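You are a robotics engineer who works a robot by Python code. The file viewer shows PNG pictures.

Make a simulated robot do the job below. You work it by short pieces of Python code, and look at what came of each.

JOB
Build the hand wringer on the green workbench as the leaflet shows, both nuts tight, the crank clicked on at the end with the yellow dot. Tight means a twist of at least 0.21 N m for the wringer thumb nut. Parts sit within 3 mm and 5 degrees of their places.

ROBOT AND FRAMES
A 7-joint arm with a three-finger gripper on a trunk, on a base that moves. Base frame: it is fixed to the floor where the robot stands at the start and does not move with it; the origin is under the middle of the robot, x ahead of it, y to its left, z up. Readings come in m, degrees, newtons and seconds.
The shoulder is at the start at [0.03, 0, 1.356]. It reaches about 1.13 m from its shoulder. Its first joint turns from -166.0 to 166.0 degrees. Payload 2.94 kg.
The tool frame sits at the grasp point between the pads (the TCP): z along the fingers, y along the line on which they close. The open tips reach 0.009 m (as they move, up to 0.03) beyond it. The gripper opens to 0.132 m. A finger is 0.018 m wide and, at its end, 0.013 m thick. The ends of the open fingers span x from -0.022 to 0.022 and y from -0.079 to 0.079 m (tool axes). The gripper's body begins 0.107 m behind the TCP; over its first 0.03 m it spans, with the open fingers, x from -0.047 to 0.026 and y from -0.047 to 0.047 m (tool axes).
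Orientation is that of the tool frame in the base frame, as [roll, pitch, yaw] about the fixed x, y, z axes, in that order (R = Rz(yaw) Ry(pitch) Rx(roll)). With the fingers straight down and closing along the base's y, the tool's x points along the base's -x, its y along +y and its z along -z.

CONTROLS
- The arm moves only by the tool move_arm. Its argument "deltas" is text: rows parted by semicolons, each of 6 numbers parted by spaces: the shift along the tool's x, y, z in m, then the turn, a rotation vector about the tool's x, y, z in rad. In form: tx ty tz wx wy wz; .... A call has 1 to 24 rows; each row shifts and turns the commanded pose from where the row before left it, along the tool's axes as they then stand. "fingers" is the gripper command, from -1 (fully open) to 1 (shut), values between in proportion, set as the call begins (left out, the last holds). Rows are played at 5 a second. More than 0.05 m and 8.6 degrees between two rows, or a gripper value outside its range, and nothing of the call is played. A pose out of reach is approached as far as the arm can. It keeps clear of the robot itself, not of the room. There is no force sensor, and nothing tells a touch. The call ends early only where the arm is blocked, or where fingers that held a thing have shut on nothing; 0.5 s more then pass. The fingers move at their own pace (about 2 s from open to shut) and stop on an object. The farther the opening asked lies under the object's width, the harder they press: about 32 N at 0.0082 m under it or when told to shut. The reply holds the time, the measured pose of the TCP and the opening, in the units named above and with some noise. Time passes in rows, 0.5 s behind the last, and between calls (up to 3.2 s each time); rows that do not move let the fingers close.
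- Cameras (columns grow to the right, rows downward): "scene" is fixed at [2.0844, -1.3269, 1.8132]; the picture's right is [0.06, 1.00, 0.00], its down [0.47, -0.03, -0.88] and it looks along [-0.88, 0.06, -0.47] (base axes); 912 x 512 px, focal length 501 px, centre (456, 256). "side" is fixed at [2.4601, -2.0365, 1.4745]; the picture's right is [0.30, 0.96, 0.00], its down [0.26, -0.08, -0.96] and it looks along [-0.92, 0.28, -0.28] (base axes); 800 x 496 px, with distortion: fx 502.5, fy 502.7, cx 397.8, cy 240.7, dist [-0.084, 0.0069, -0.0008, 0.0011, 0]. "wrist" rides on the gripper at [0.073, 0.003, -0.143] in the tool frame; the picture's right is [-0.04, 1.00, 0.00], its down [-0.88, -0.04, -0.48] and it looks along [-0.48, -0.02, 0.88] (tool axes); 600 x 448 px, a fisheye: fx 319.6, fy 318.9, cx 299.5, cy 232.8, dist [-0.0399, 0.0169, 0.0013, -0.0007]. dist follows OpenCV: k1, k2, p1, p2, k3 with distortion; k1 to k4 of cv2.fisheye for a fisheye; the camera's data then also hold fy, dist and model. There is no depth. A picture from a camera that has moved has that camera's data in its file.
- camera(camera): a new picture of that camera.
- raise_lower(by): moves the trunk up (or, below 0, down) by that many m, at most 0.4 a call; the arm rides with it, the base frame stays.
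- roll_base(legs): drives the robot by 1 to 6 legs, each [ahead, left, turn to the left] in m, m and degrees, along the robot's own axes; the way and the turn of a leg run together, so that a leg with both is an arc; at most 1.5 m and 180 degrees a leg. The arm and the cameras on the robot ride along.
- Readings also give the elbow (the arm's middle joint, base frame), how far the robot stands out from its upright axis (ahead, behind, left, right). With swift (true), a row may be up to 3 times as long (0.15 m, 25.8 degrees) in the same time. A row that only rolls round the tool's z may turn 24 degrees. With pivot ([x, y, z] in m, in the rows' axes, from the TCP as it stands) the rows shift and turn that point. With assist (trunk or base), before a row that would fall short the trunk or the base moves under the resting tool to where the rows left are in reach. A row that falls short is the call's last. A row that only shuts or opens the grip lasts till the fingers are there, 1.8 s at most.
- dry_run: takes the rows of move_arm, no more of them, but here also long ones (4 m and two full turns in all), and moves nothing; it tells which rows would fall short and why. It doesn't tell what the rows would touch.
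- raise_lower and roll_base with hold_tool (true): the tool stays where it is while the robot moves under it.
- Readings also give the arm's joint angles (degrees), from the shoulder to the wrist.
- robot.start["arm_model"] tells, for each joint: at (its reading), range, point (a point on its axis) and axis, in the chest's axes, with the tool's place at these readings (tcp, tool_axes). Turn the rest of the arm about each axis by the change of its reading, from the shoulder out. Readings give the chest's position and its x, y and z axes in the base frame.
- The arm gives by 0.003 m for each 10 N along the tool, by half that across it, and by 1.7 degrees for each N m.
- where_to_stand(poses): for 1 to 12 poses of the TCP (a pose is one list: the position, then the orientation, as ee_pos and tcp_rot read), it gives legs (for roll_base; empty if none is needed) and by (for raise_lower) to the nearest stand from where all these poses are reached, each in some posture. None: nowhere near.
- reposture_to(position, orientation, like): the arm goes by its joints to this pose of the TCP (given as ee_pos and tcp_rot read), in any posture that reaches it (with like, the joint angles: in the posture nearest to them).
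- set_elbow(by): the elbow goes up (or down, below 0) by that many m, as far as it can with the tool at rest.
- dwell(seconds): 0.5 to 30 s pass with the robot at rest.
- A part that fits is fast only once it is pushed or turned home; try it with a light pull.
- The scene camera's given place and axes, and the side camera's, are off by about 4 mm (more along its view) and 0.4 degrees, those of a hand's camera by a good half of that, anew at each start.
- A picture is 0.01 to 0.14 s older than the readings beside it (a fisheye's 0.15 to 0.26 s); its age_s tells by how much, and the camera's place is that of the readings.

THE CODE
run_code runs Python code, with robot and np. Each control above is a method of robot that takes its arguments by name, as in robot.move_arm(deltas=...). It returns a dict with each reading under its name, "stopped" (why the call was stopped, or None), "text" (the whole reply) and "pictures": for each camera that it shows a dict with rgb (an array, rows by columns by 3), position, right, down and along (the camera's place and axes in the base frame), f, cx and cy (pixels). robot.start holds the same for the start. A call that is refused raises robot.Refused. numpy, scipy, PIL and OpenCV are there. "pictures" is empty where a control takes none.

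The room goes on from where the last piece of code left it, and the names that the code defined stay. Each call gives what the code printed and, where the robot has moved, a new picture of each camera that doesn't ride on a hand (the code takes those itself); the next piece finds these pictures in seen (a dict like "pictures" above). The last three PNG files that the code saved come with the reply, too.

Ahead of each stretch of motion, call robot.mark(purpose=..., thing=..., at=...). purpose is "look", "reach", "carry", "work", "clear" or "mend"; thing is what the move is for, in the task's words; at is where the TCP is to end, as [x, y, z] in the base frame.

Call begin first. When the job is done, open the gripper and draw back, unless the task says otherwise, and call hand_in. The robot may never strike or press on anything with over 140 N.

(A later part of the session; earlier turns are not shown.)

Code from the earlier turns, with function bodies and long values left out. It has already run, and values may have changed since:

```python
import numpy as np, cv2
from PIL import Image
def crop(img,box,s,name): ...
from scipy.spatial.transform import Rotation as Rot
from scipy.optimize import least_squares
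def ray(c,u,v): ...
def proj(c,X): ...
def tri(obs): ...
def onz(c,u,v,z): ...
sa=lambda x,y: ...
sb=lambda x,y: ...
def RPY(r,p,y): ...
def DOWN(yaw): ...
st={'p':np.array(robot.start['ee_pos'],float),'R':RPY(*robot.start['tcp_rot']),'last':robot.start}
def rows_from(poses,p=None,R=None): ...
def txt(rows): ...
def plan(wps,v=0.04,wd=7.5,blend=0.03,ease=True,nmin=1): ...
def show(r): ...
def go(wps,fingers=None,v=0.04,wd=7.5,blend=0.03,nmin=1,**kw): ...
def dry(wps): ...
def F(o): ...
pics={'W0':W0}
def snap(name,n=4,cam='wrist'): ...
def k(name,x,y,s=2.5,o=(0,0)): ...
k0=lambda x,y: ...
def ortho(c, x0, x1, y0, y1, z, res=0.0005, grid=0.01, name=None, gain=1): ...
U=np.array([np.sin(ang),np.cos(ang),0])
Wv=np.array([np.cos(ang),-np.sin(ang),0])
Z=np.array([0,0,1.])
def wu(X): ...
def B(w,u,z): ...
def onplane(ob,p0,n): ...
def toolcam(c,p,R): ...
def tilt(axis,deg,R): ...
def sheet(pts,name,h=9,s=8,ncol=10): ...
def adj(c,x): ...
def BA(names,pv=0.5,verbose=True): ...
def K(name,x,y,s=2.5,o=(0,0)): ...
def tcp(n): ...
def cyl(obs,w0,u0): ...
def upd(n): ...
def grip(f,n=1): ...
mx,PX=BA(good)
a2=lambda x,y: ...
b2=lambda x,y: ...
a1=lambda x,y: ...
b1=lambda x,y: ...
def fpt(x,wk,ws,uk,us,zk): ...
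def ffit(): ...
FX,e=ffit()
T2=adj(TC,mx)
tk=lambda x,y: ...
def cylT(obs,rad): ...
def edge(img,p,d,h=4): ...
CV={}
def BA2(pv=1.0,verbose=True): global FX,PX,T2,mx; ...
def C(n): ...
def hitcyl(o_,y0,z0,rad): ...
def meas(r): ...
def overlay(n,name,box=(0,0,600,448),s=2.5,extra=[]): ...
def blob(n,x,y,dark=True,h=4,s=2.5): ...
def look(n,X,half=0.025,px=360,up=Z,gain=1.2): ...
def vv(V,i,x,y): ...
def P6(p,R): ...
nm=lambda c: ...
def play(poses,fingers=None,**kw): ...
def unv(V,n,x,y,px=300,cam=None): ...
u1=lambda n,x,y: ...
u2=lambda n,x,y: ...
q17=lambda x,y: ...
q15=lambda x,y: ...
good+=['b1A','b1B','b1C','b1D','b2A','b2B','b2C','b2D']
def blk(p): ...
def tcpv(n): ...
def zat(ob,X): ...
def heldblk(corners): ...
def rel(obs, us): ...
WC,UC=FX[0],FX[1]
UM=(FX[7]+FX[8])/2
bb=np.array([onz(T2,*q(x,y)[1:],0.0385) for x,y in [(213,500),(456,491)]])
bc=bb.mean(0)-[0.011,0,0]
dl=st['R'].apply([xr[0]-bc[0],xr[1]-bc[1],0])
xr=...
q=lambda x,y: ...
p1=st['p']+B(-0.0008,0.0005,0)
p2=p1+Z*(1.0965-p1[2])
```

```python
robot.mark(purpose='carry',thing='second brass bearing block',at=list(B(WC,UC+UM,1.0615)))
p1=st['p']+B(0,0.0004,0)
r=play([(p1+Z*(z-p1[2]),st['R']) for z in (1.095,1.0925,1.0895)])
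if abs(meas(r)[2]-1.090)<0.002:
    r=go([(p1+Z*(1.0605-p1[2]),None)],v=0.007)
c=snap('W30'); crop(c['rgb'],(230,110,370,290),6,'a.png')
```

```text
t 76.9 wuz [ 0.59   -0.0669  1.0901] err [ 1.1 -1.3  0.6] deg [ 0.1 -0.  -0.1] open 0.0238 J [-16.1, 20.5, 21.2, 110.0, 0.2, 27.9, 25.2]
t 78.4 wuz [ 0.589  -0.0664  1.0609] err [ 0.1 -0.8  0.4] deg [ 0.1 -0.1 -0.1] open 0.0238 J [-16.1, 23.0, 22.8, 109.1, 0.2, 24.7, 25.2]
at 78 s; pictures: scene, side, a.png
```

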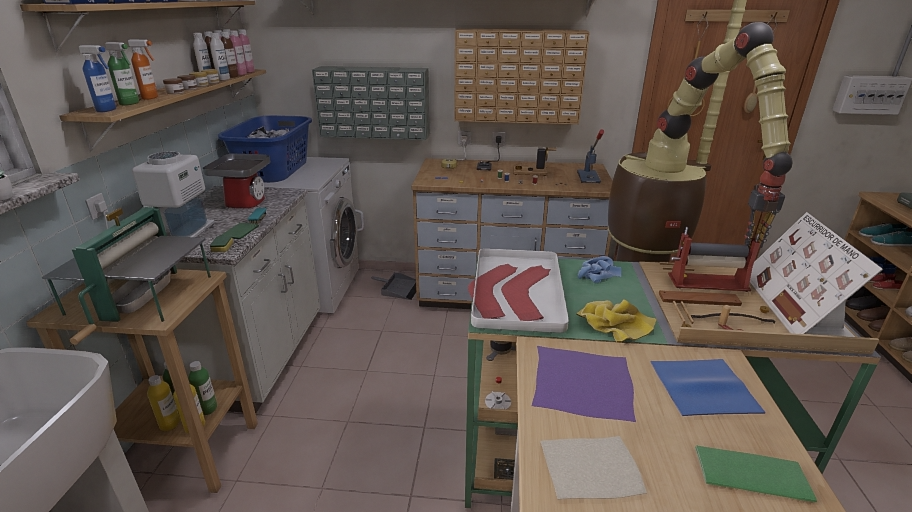

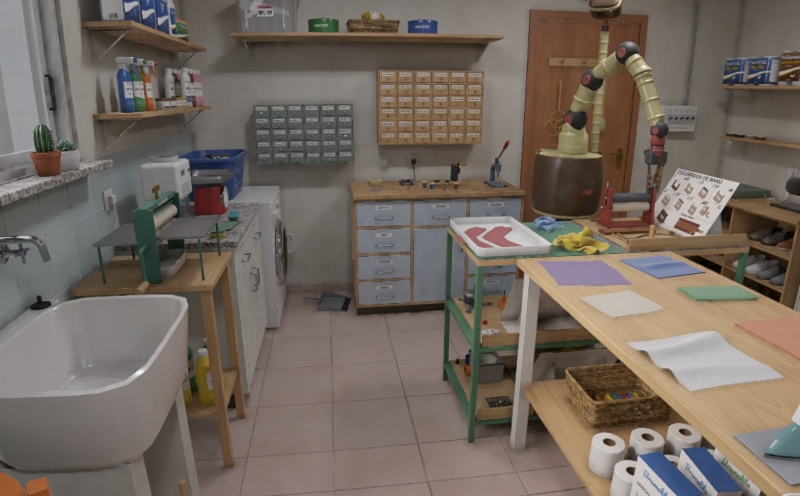

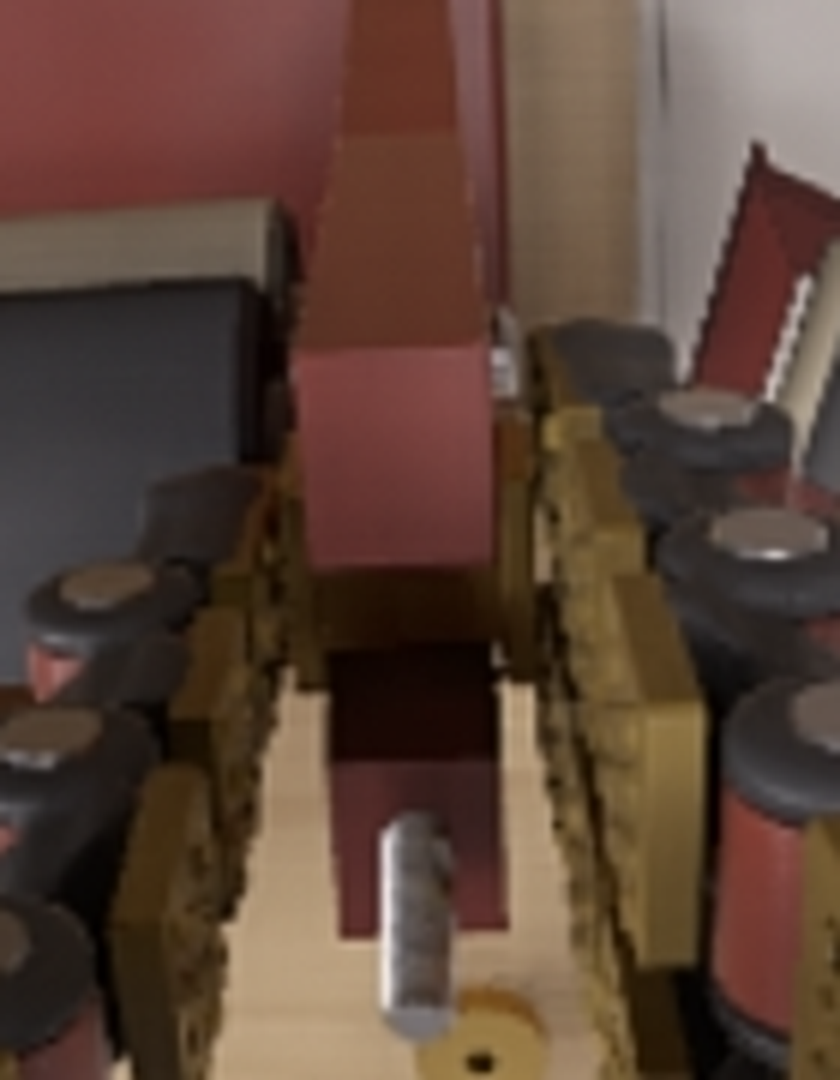

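```python
def plane_img(n,p0,e1,e2,s1,s2,res=0.0002,gain=1.3):
    c=C(n); A,Bb=np.meshgrid(np.arange(0,s1,res)+res/2,np.arange(0,s2,res)+res/2)
    uv=proj(c,(p0+A[...,None]*e1+Bb[...,None]*e2).reshape(-1,3)).astype(np.float32)
    im=cv2.remap(c['rgb'],uv[:,0].reshape(A.shape),uv[:,1].reshape(A.shape),cv2.INTER_CUBIC); im=np.clip(im*float(gain),0,255).astype(np.uint8)
    for a in np.arange(0,s1,0.01):
        for b in np.arange(0,s2,0.01): cv2.circle(im,(int(round(a/res)),int(round(b/res))),1,(0,255,255),-1)
    cv2.putText(im,n,(4,14),0,.5,(0,255,255),1); return im
ims=[plane_img(n,B(0.815,-0.335,z),U,Wv,0.30,0.04) for n,z in [('W15',0.88),('W24',0.895),('W17',0.895)]]
ims+=[plane_img(n,B(0.8265,-0.335,0.92),U,-Z,0.30,0.06) for n in ['W9','W14']]
Image.fromarray(np.vstack(ims)).save('a.png')
print('L end',wu(tri([K('W15',627,350),K('W17',509,377),K('W9',120,124),K('W14',180,153)])[0]))
print('R end',wu(tri([K('W15',1228,180),K('W9',252,688),K('W14',296,667)])[0]))
print('mid',wu(tri([K('W15',910,260),K('W17',792,67),K('W24',1154,72)])[0]),wu(tri([K('W15',1013,232),K('W24',1131,196)])[0]))
```

```text
L end [ 0.8314 -0.3169  0.8768]
R end [ 0.8321 -0.0554  0.8768]
mid [ 0.8373 -0.2186  0.9175] [ 0.8376 -0.1924  0.9168]
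at 78 s; pictures: a.png
```

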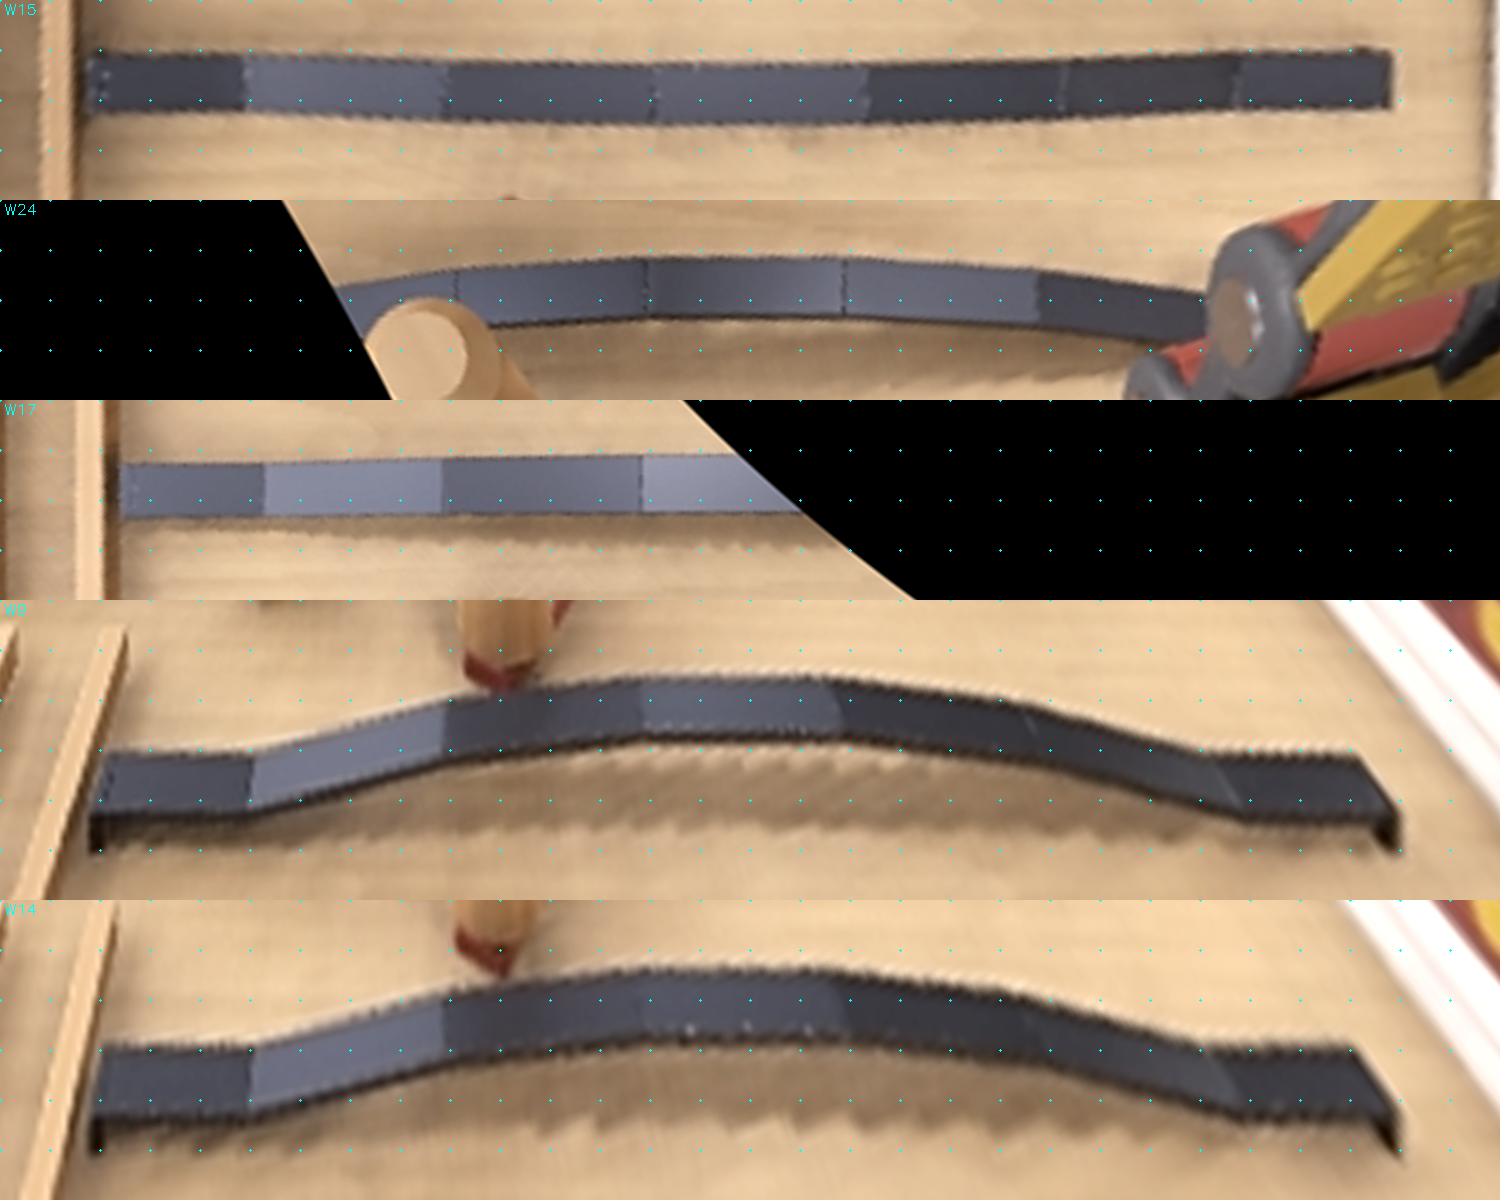

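```python
def go(wps,fingers=None,v=0.04,wd=7.5,blend=0.03,nmin=1,hold=0,**kw):
    ps=plan(wps,v,wd,blend,nmin=nmin); return play(ps+[ps[-1]]*hold,fingers,**kw)
robot.mark(purpose='clear',thing='second brass bearing block',at=list(B(WC,UC+UM,1.135)))
p1=st['p'].copy()
r=play([(p1,st['R'])]*3,fingers=F(0.032))
c=snap('W31'); crop(c['rgb'],(230,110,370,290),6,'a.png')
robot.mark(purpose='reach',thing='leaf spring',at=list(B(0.832,-0.194,0.9135)))
r=go([(p1+0.078*Z,None),(B(0.72,-0.13,1.11),DOWN(205)),(B(0.825,-0.19,1.01),DOWN(256)),(B(0.8325,-0.194,0.965),DOWN(260.7))],blend=0.02,wd=8.3,hold=1)
c=snap('W32'); print(wu(tcp('W32')[0])); overlay('W32','b.png',extra=[PX[n] for n in good if n[:2] not in('b1','b2')])
sc=snap('S7',8,'scene'); crop(sc['rgb'],(655,215,785,295),11,'c.png')
```

```text
t 79.6 wuz [ 0.5885 -0.0674  1.0599] err [-0.4 -1.8 -0.6] deg [-0.2  0.  -0.1] open 0.0323 J [-16.1, 23.1, 22.8, 109.0, -0.1, 24.9, 25.6]
t 83.3 wuz [ 0.8313 -0.1964  0.9657] err [-1.2 -2.4  0.7] deg [ 0.  -0.   0.1] open 0.0323 J [2.3, 52.5, 15.8, 73.4, -0.1, 37.9, -83.3]
[ 0.8312 -0.1963  0.9642]
at 83 s; pictures: scene, side, a.png, b.png, c.png
```

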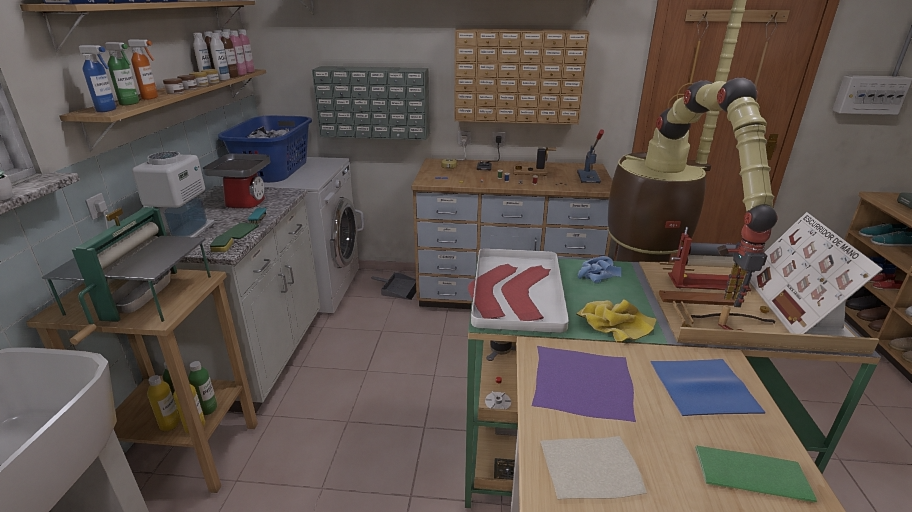

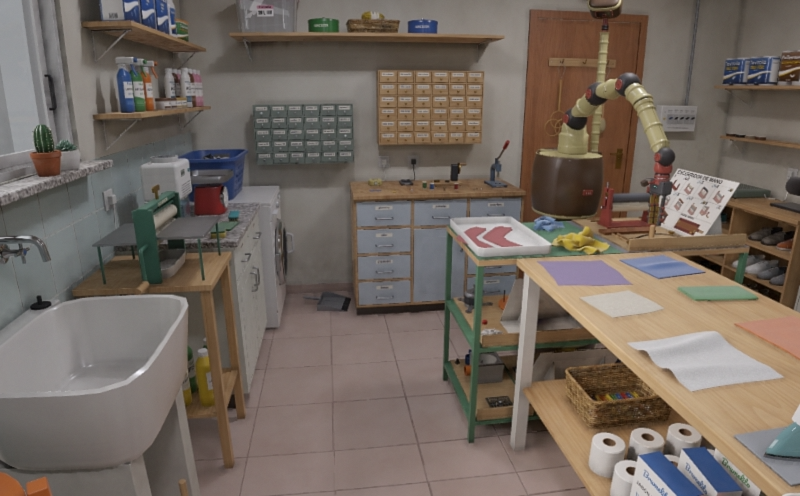

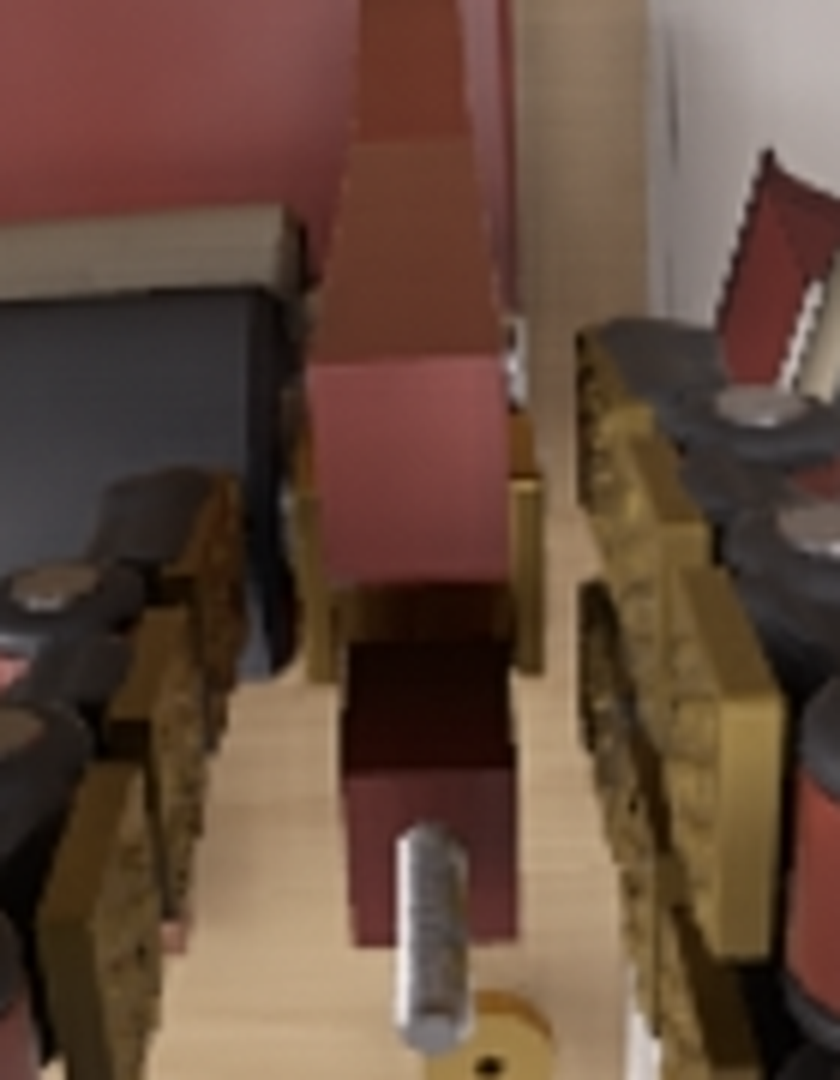

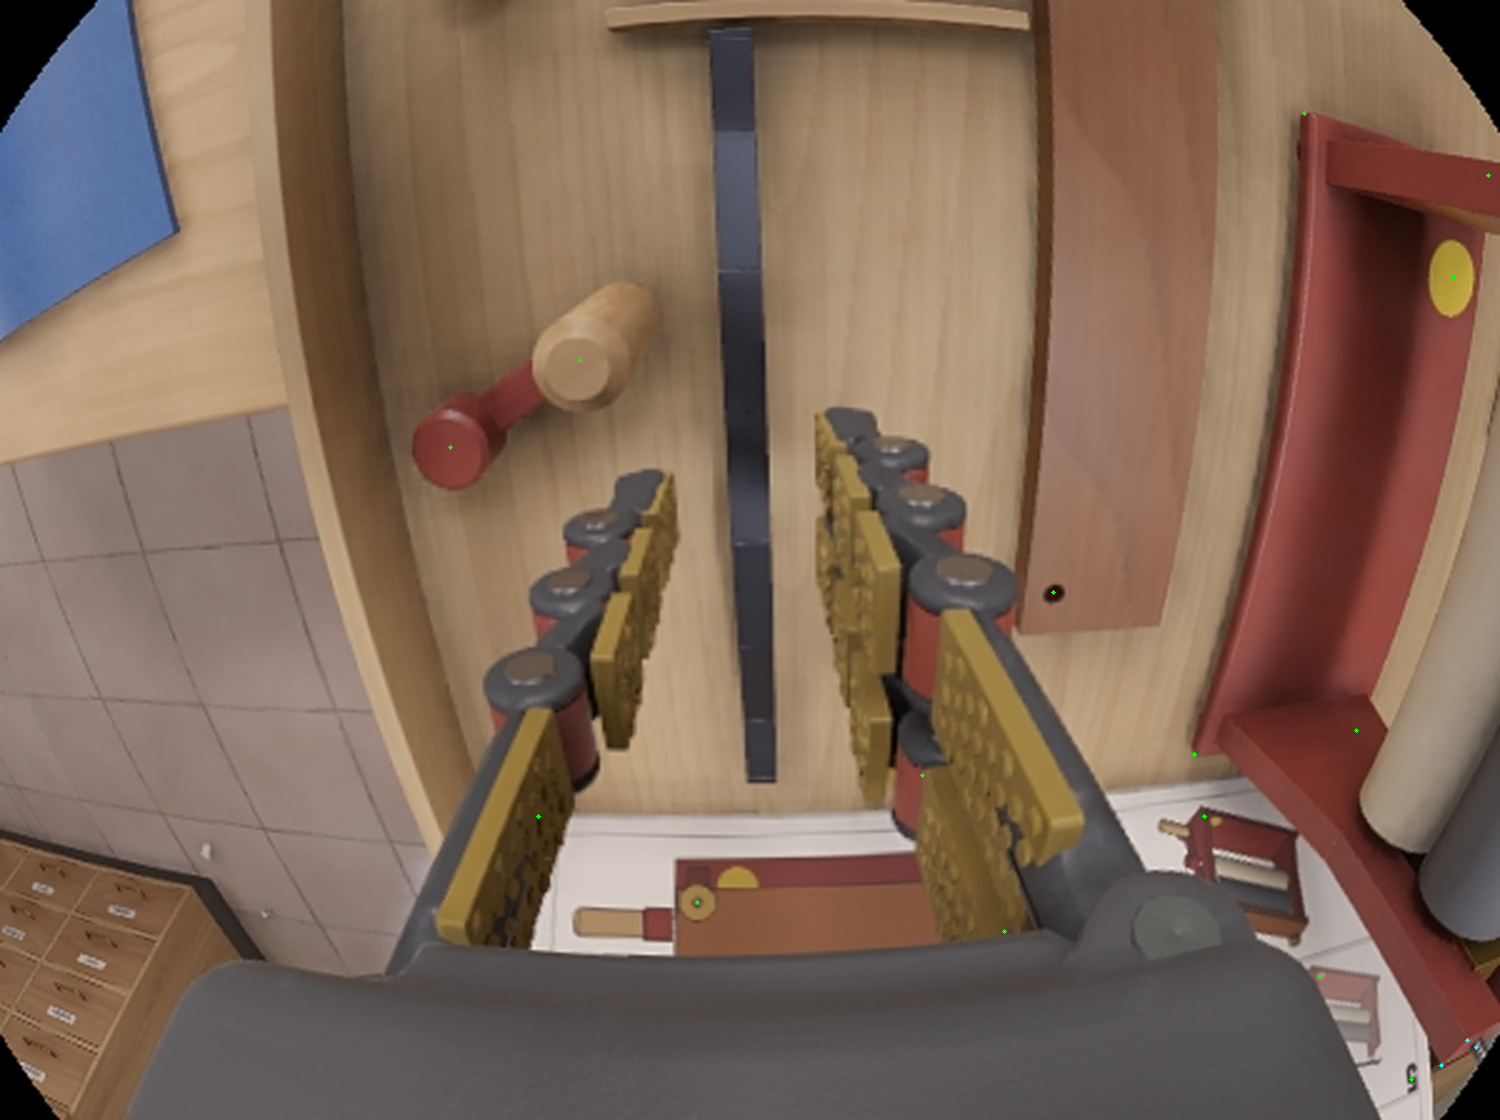

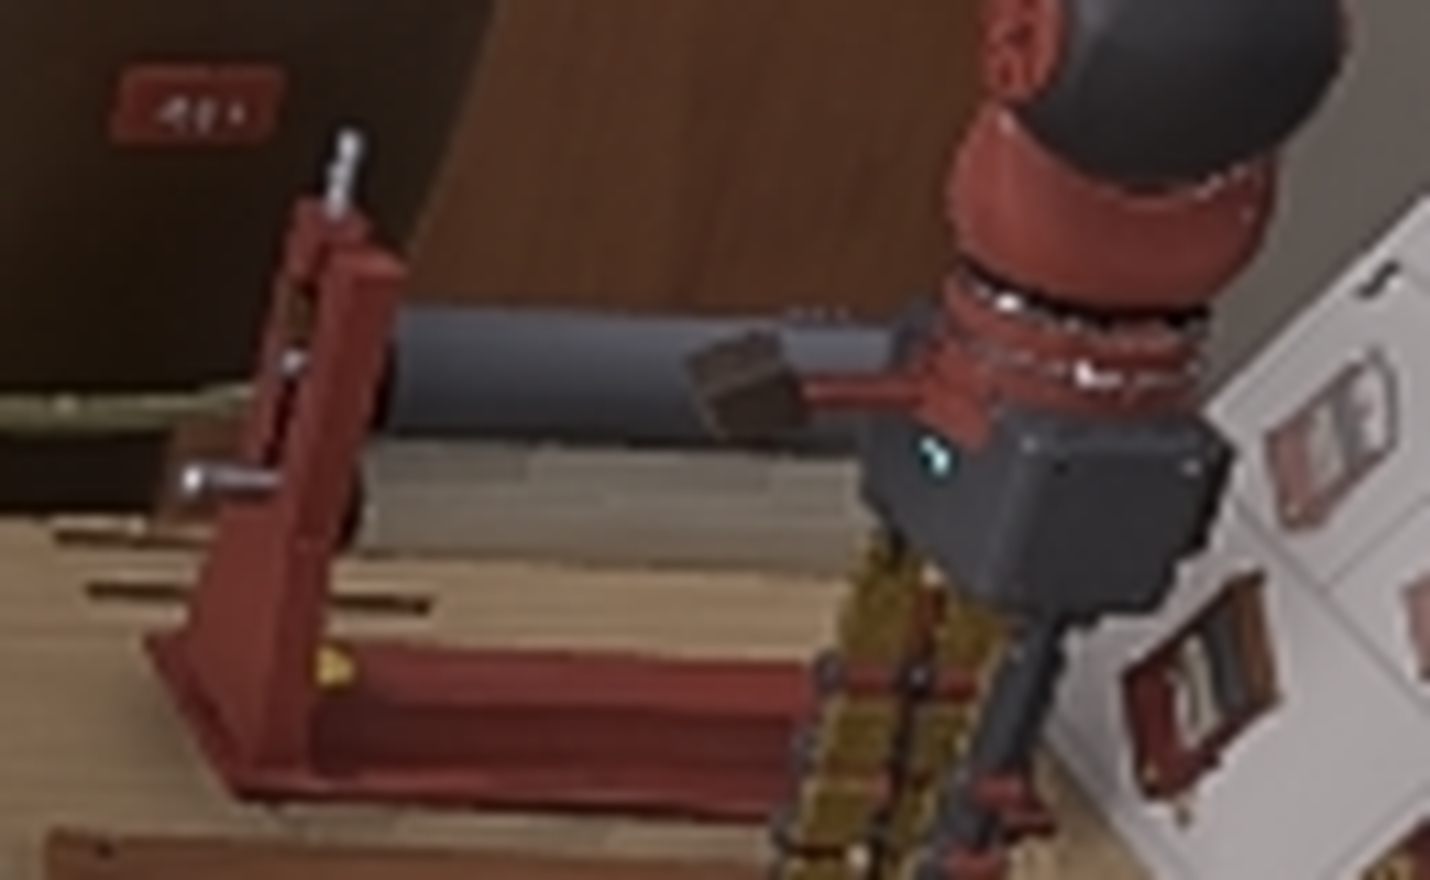

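```python
SP={'L':[k('W32',730,30),k('W15',627,350),k('W17',509,377),k('W9',120,124),k('W14',180,153)],'R':[k('W32',762,781),k('W15',1228,180),k('W9',252,688),k('W14',296,667)],
'j1':[k('W32',735,131),k('W17',582,297),k('W15',702,323)],'j2':[k('W32',740,270),k('W17',677,186),k('W15',804,292),k('W24',1154,72)],'j4':[k('W32',752,542),k('W24',1088,326),k('W15',1013,232)],'j5':[k('W32',756,646),k('W24',1032,452),k('W15',1099,208)],'j6':[k('W32',759,721),k('W15',1172,191)]}
for n,o in SP.items(): X,e=tri([(C(nm(c)),u,v) for c,u,v in o]); print(n,wu(X),e)
a_,b_=onz(*K('W32',730,30),0.877),onz(*K('W32',762,781),0.877); print(wu(a_),wu(b_))
p,R=tcpv('W32'); dl=B(wu((a_+b_)/2)[0],wu((a_+b_)/2)[1]-0.008,0.9135)-p; print(wu(dl))
assert np.linalg.norm(dl[:2])<0.004
r=go([(st['p']+dl,None)],v=0.018)
r=grip(F(0.005)); 
if r['opening']>0.014: r=grip(F(0.005))
c=snap('W33'); overlay('W33','a.png')
if 0.008<r['opening']<0.013:
    robot.mark(purpose='carry',thing='leaf spring',at=list(B(WC,UC-0.008,1.074)))
    st['off']=B(-0.0007,-0.001,0.0005)
    r=go([(st['p']+0.05*Z,None),(B(0.70,UC-0.008,1.15),DOWN(260.5)),(B(WC,UC-0.008,1.145)-st['off'],None),(B(WC,UC-0.008,1.106)-st['off'],None)],v=0.028,blend=0.015,hold=2)
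    c=snap('W34'); print(wu(tcp('W34')[0])); overlay('W34','b.png')
    sc=snap('S8',8,'scene'); crop(sc['rgb'],(665,205,785,275),12,'c.png')
```

```text
L [ 0.8314 -0.3169  0.8768] [ 0.1  0.   0.7 -0.6  0.1  0.3 -0.1 -0.6 -0.3 -0.1]
R [ 0.8315 -0.0558  0.8776] [-0.2 -0.3 -0.2 -0.3 -0.1  0.3 -0.1  0.2]
j1 [ 0.832  -0.2863  0.8757] [-0.9 -0.5 -0.4 -0.6  0.4 -0.5]
j2 [ 0.8317 -0.2461  0.888 ] [-0.5 -0.9  0.5 -1.1  0.1 -0.4  0.2 -0.7]
j4 [ 0.8314 -0.1662  0.8943] [-0.4 -0.2  0.2  0.7 -0.6  0.2]
j5 [ 0.8315 -0.1252  0.8871] [-0.1 -0.6  0.2  0.4  0.3  0.1]
j6 [ 0.8316 -0.0862  0.8787] [-0.2  0.1 -0.2 -0.2]
[ 0.8315 -0.3169  0.877 ] [ 0.8314 -0.0548  0.877 ]
[ 0.0002  0.0024 -0.0507]
t 84.8 wuz [ 0.8307 -0.1926  0.9151] err [-2.  -1.1  0.8] deg [ 0. -0.  0.] open 0.0323 J [2.0, 57.3, 16.6, 70.3, -0.1, 35.4, -82.9]
t 86.4 wuz [ 0.8319 -0.1914  0.9133] err [-0.8  0.2 -1. ] deg [-0.   0.1  0. ] open 0.0121 J [2.0, 57.5, 16.6, 70.1, -0.1, 35.5, -82.8]
t 90.6 wuz [ 0.5924 -0.1899  1.1063] err [ 0.9 -0.9  0.8] deg [-0.1  0.1  0.2] open 0.0121 J [-2.1, 13.3, 25.9, 112.8, -0.3, 28.0, -78.6]
[ 0.5909 -0.1896  1.1055]
at 91 s; pictures: scene, side, a.png, b.png, c.png
```

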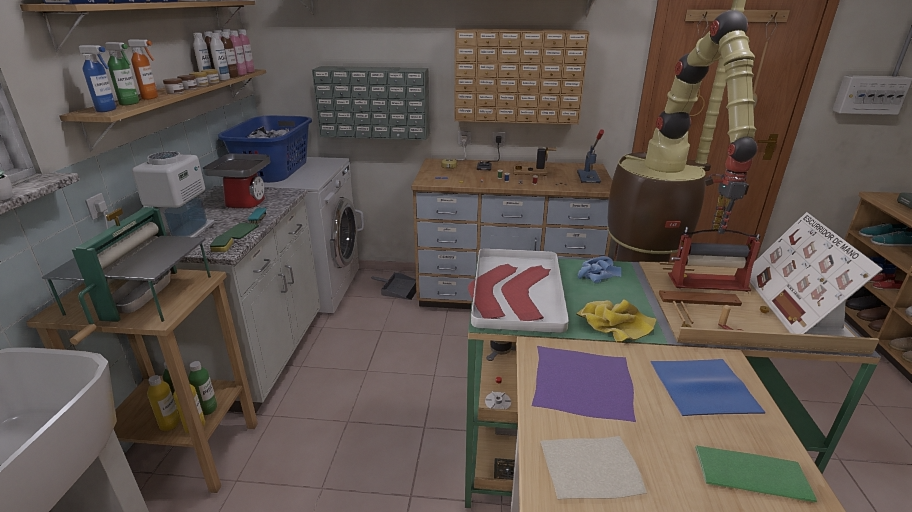

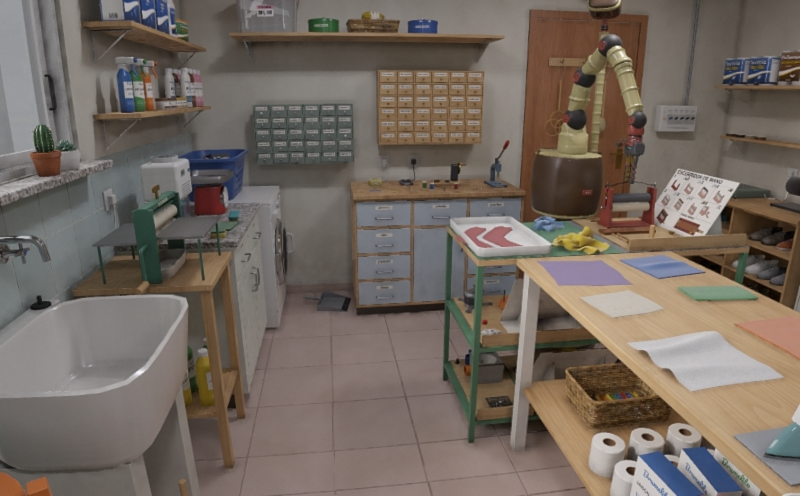

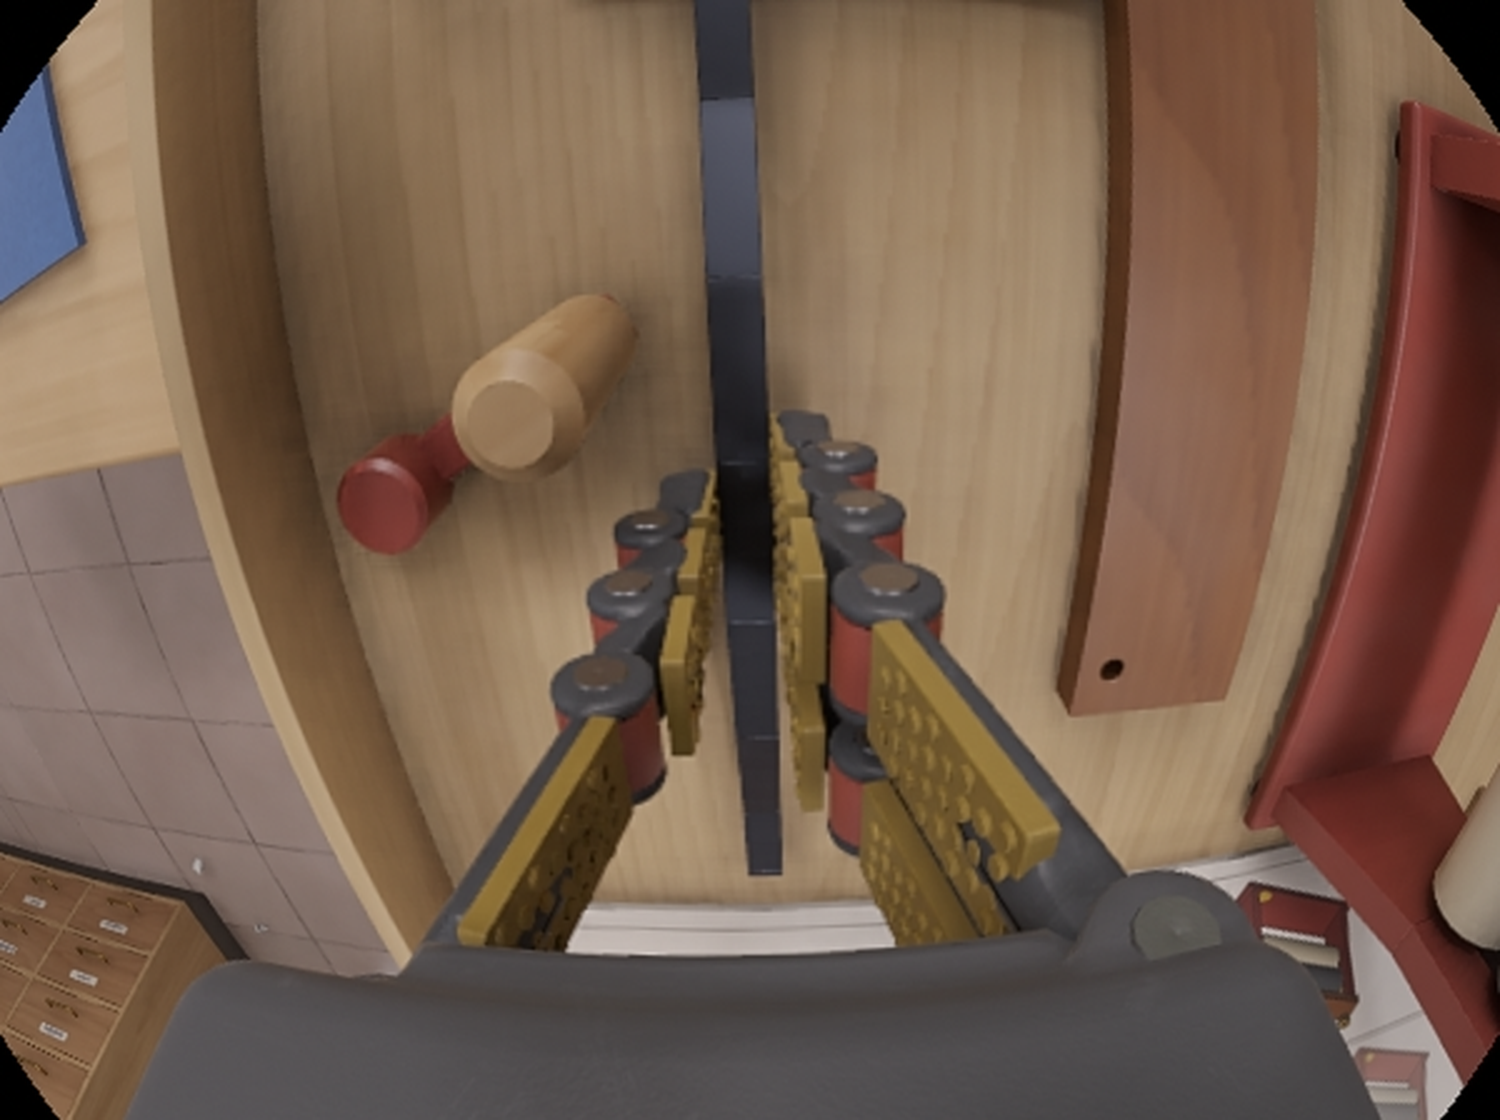

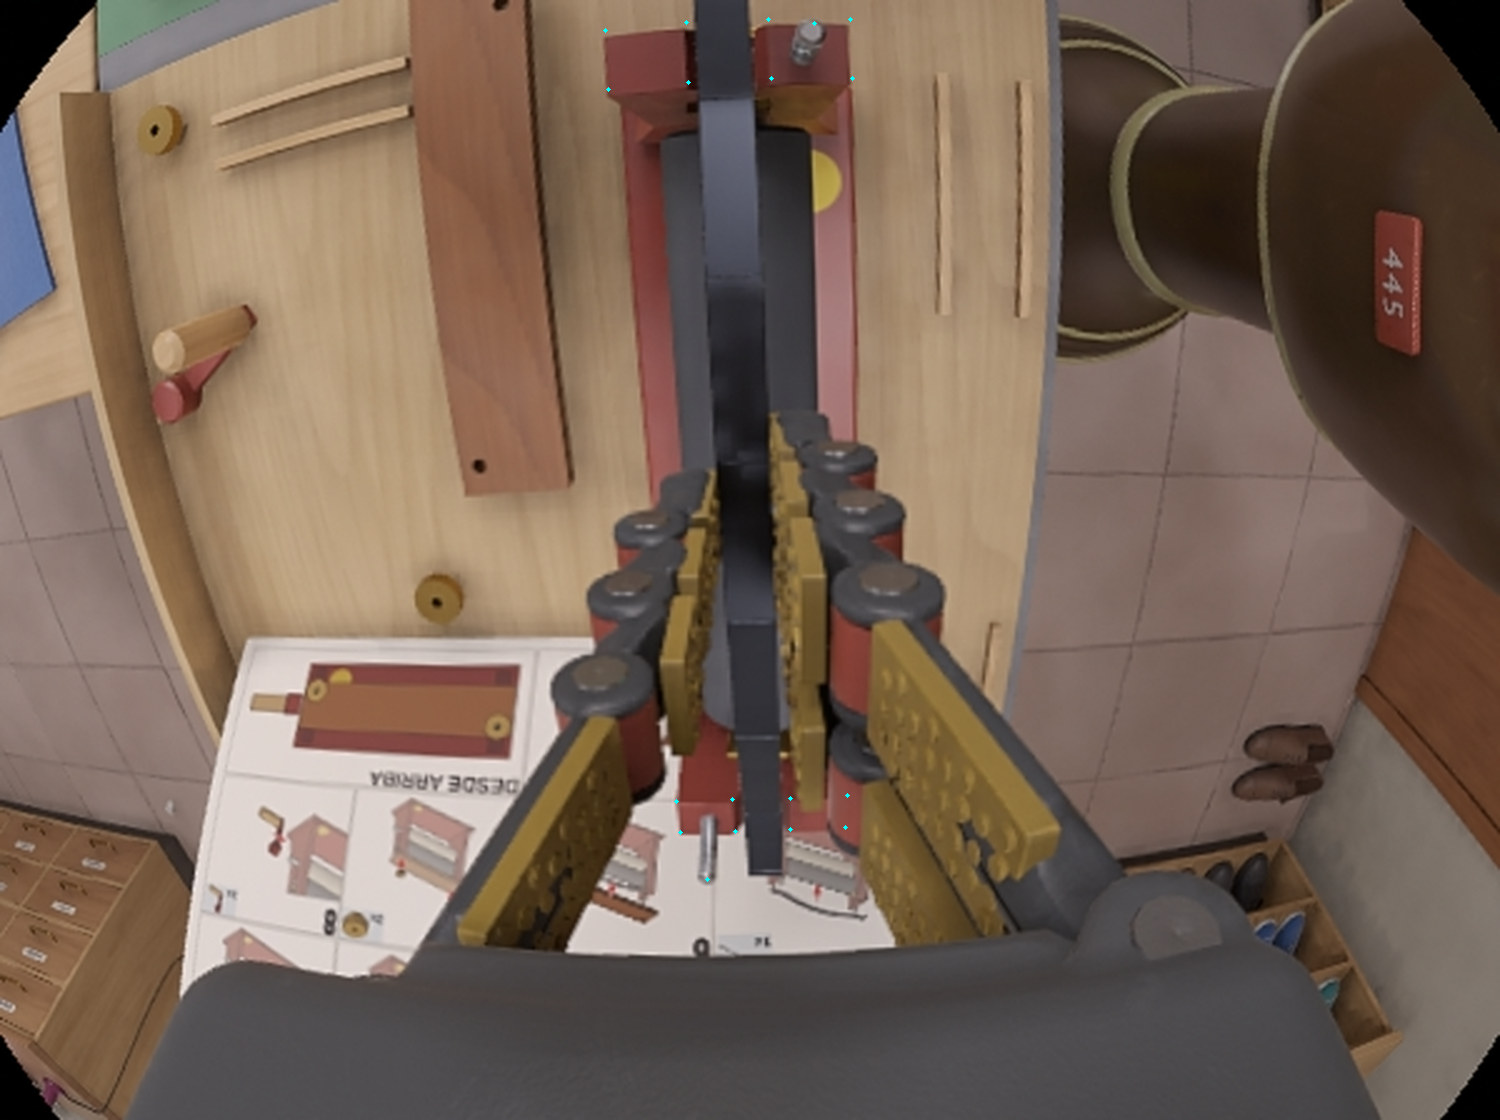

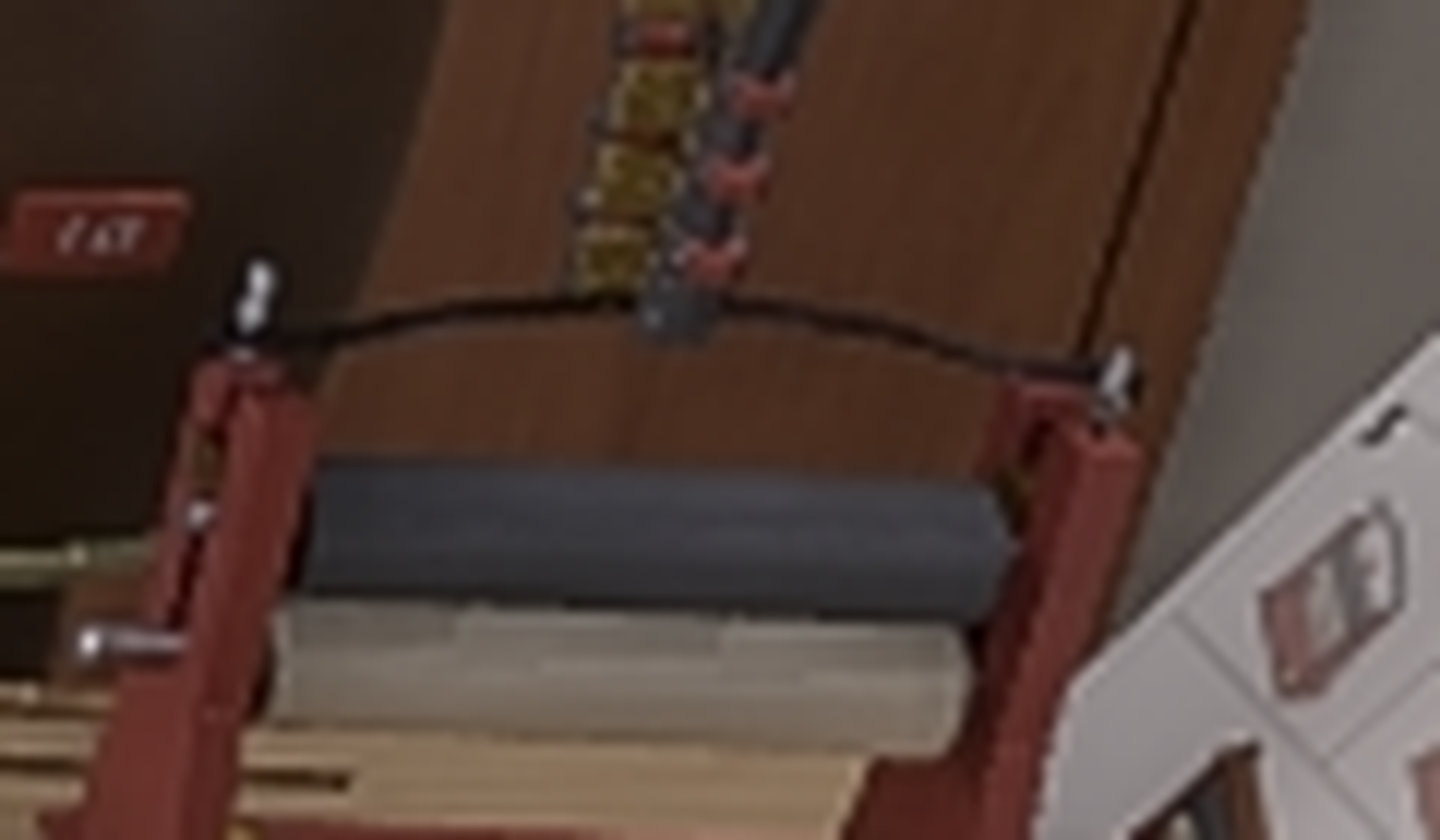

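```python
def pnp(n,obs,pv=1.0):
    c0=adj(pics[n],mx); X=np.array([o[0] for o in obs]); uv=np.array([o[1][1:] for o in obs])
    s=least_squares(lambda x:np.r_[(proj(adj(c0,x),X)-uv).ravel()/.3,x/(pv*np.array([.001]*3+[.003]*3))],np.zeros(6),x_scale=.001,loss='soft_l1')
    CV[n]=adj(c0,s.x); print(n,'pnp',(s.x*1000).round(1),(s.fun[:-6]*.3).round(1)); return tcpv(n)
Fp=lambda *a:fpt(FX,*a)
crop(np.vstack([pics['W34']['rgb'][0:60,235:350],pics['W34']['rgb'][285:360,235:350]]),(0,0,115,135),9,'a.png')
q=lambda x,y:k('W34',x,y)
p,R=pnp('W34',[(Fp('a',1,'o',-1,'t'),q(605,37)),(Fp('a',1,'i',-1,'t'),q(607,95)),(Fp('a',-1,'o',-1,'t'),q(848,25)),(Fp('a',-1,'i',-1,'t'),q(850,86)),(Fp('p',-1,'m',-1,'p'),q(812,33)),(Fp('a',1,'o',1,'t'),q(682,834)),(Fp('p',1,'m',1,'p'),q(708,879)),
 (PX['barholeR'],blob('W34',479,466)),(PX['nut1'],blob('W34',437,603)),(PX['nut2'],blob('W34',154,130)),(PX['nutpic'],q(497,727)),(PX['nutpic2'],q(317,690))])
print(wu(p),wu(np.degrees((R*DOWN(260.5).inv()).as_rotvec())))
def hline(n,x,y,h=3): return edge(pics[n]['rgb'],(x/2.5-.5,y/2.5-.5),(0,1),h)
L=np.array([[.1,0,0],[.06,0,-.011],[.02,0,-.017],[-.02,0,-.017],[-.06,0,-.011],[-.1308,0,0]])
uv=np.array([q(726.5,98.5)[1:],q(735,277)[1:],q(743,463)[1:],q(751,621)[1:],q(757,737)[1:],q(765.5,875)[1:]])
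s=least_squares(lambda x:np.r_[(proj(T2,Rot.from_rotvec([0,x[3],x[4]]).apply(L)+x[:3])-uv).ravel()/.3,x[3]/.004],[-.006,0,.037,0,0],x_scale=.001); print(s.x.round(4),(s.fun*.3).round(1)); xs=s.x
print('spring centre',wu(p+R.apply(xs[:3])),'ends',[wu(p+R.apply(Rot.from_rotvec([0,xs[3],xs[4]]).apply([e,0,0])+xs[:3])) for e in (.115,-.115)],WC,UC)
```

```text
W34 pnp [ 0.5 -0.4 -1.8  1.3 -1.8  0.8] [-0.1  0.2  0.3  0.5 -0.   0.2  0.2 -0.6  0.1 -0.7 -0.4 -0.4 -0.1  0.4
 -0.2 -0.2 -0.  -0.1 -0.1  0.3  0.5 -0.1 -0.   0.2]
[ 0.5906 -0.191   1.1069] [-0.234   0.1233  0.1323]
[-0.007  -0.0003  0.0354 -0.0034 -0.0004] [ 0.1  0.1 -0.2 -0.3  0.  -0.   0.1  0.5  0.2 -0.2 -0.2 -0.2 -0.3]
spring centre [ 0.5908 -0.1841  1.0715] ends [array([ 0.5911, -0.2991,  1.0716]), array([ 0.5905, -0.0691,  1.0714])] 0.5907955806142168 -0.1819875355100155
at 91 s; pictures: a.png
```

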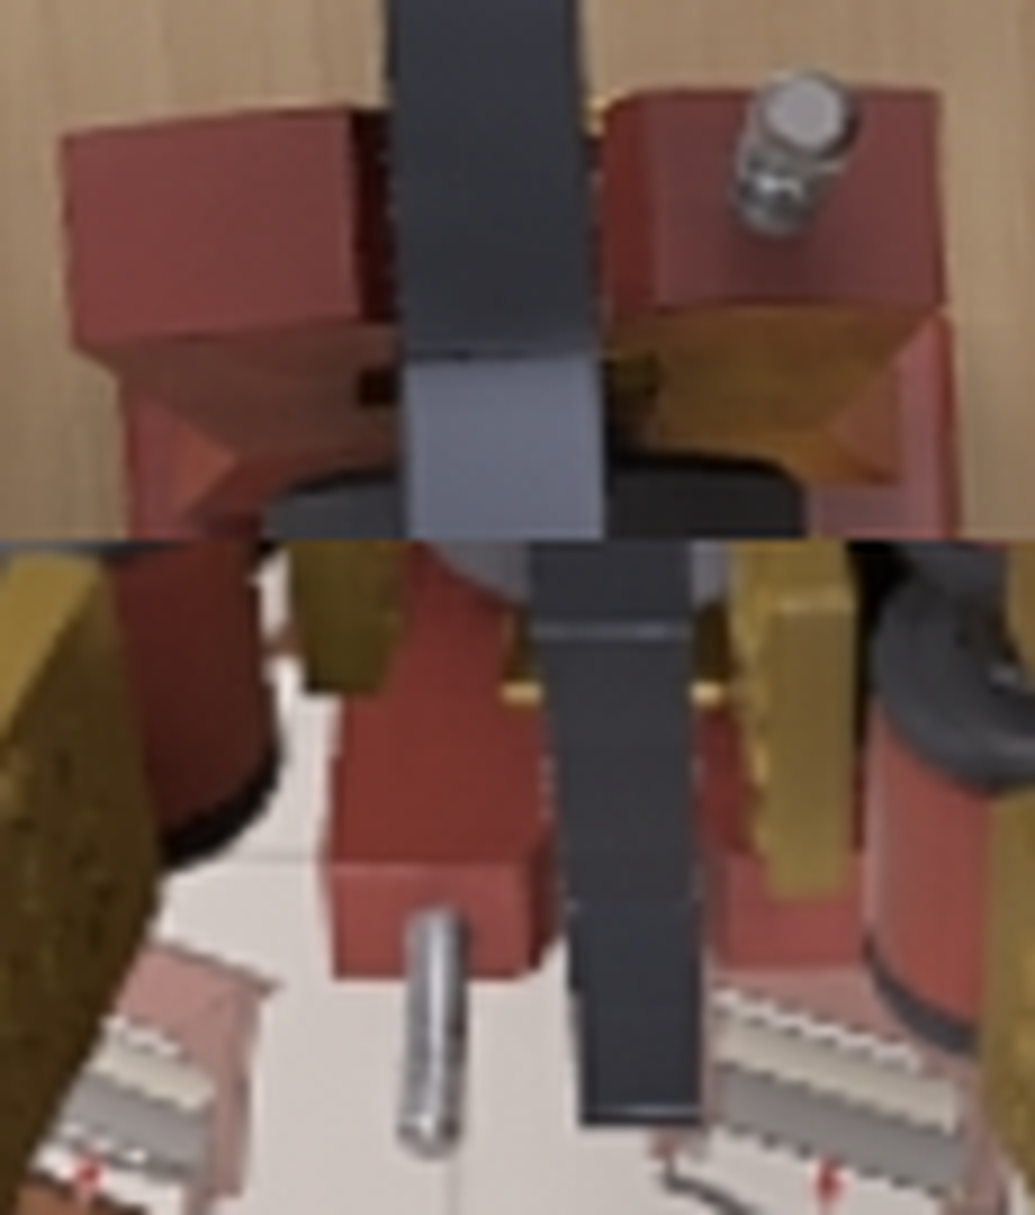

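```python
p1=st['p']+B(0,0.002,0)
r=play([(p1+Z*(z-p1[2]),st['R']) for z in (1.101,1.096,1.092,1.088,1.084,1.081,1.081)])
c=snap('W35'); print(wu(tcp('W35')[0])); overlay('W35','b.png')
crop(np.vstack([c['rgb'][0:60,225:360],c['rgb'][310:385,225:360]]),(0,0,135,135),9,'a.png')
```

```text
t 92.0 wuz [ 0.5912 -0.1896  1.0825] err [-0.3 -2.6  1.5] deg [-0.1  0.1  0.2] open 0.0121 J [-2.2, 15.3, 27.3, 112.1, -0.3, 25.2, -78.4]
[ 0.5913 -0.1911  1.0816]
at 92 s; pictures: scene, side, b.png, a.png
```

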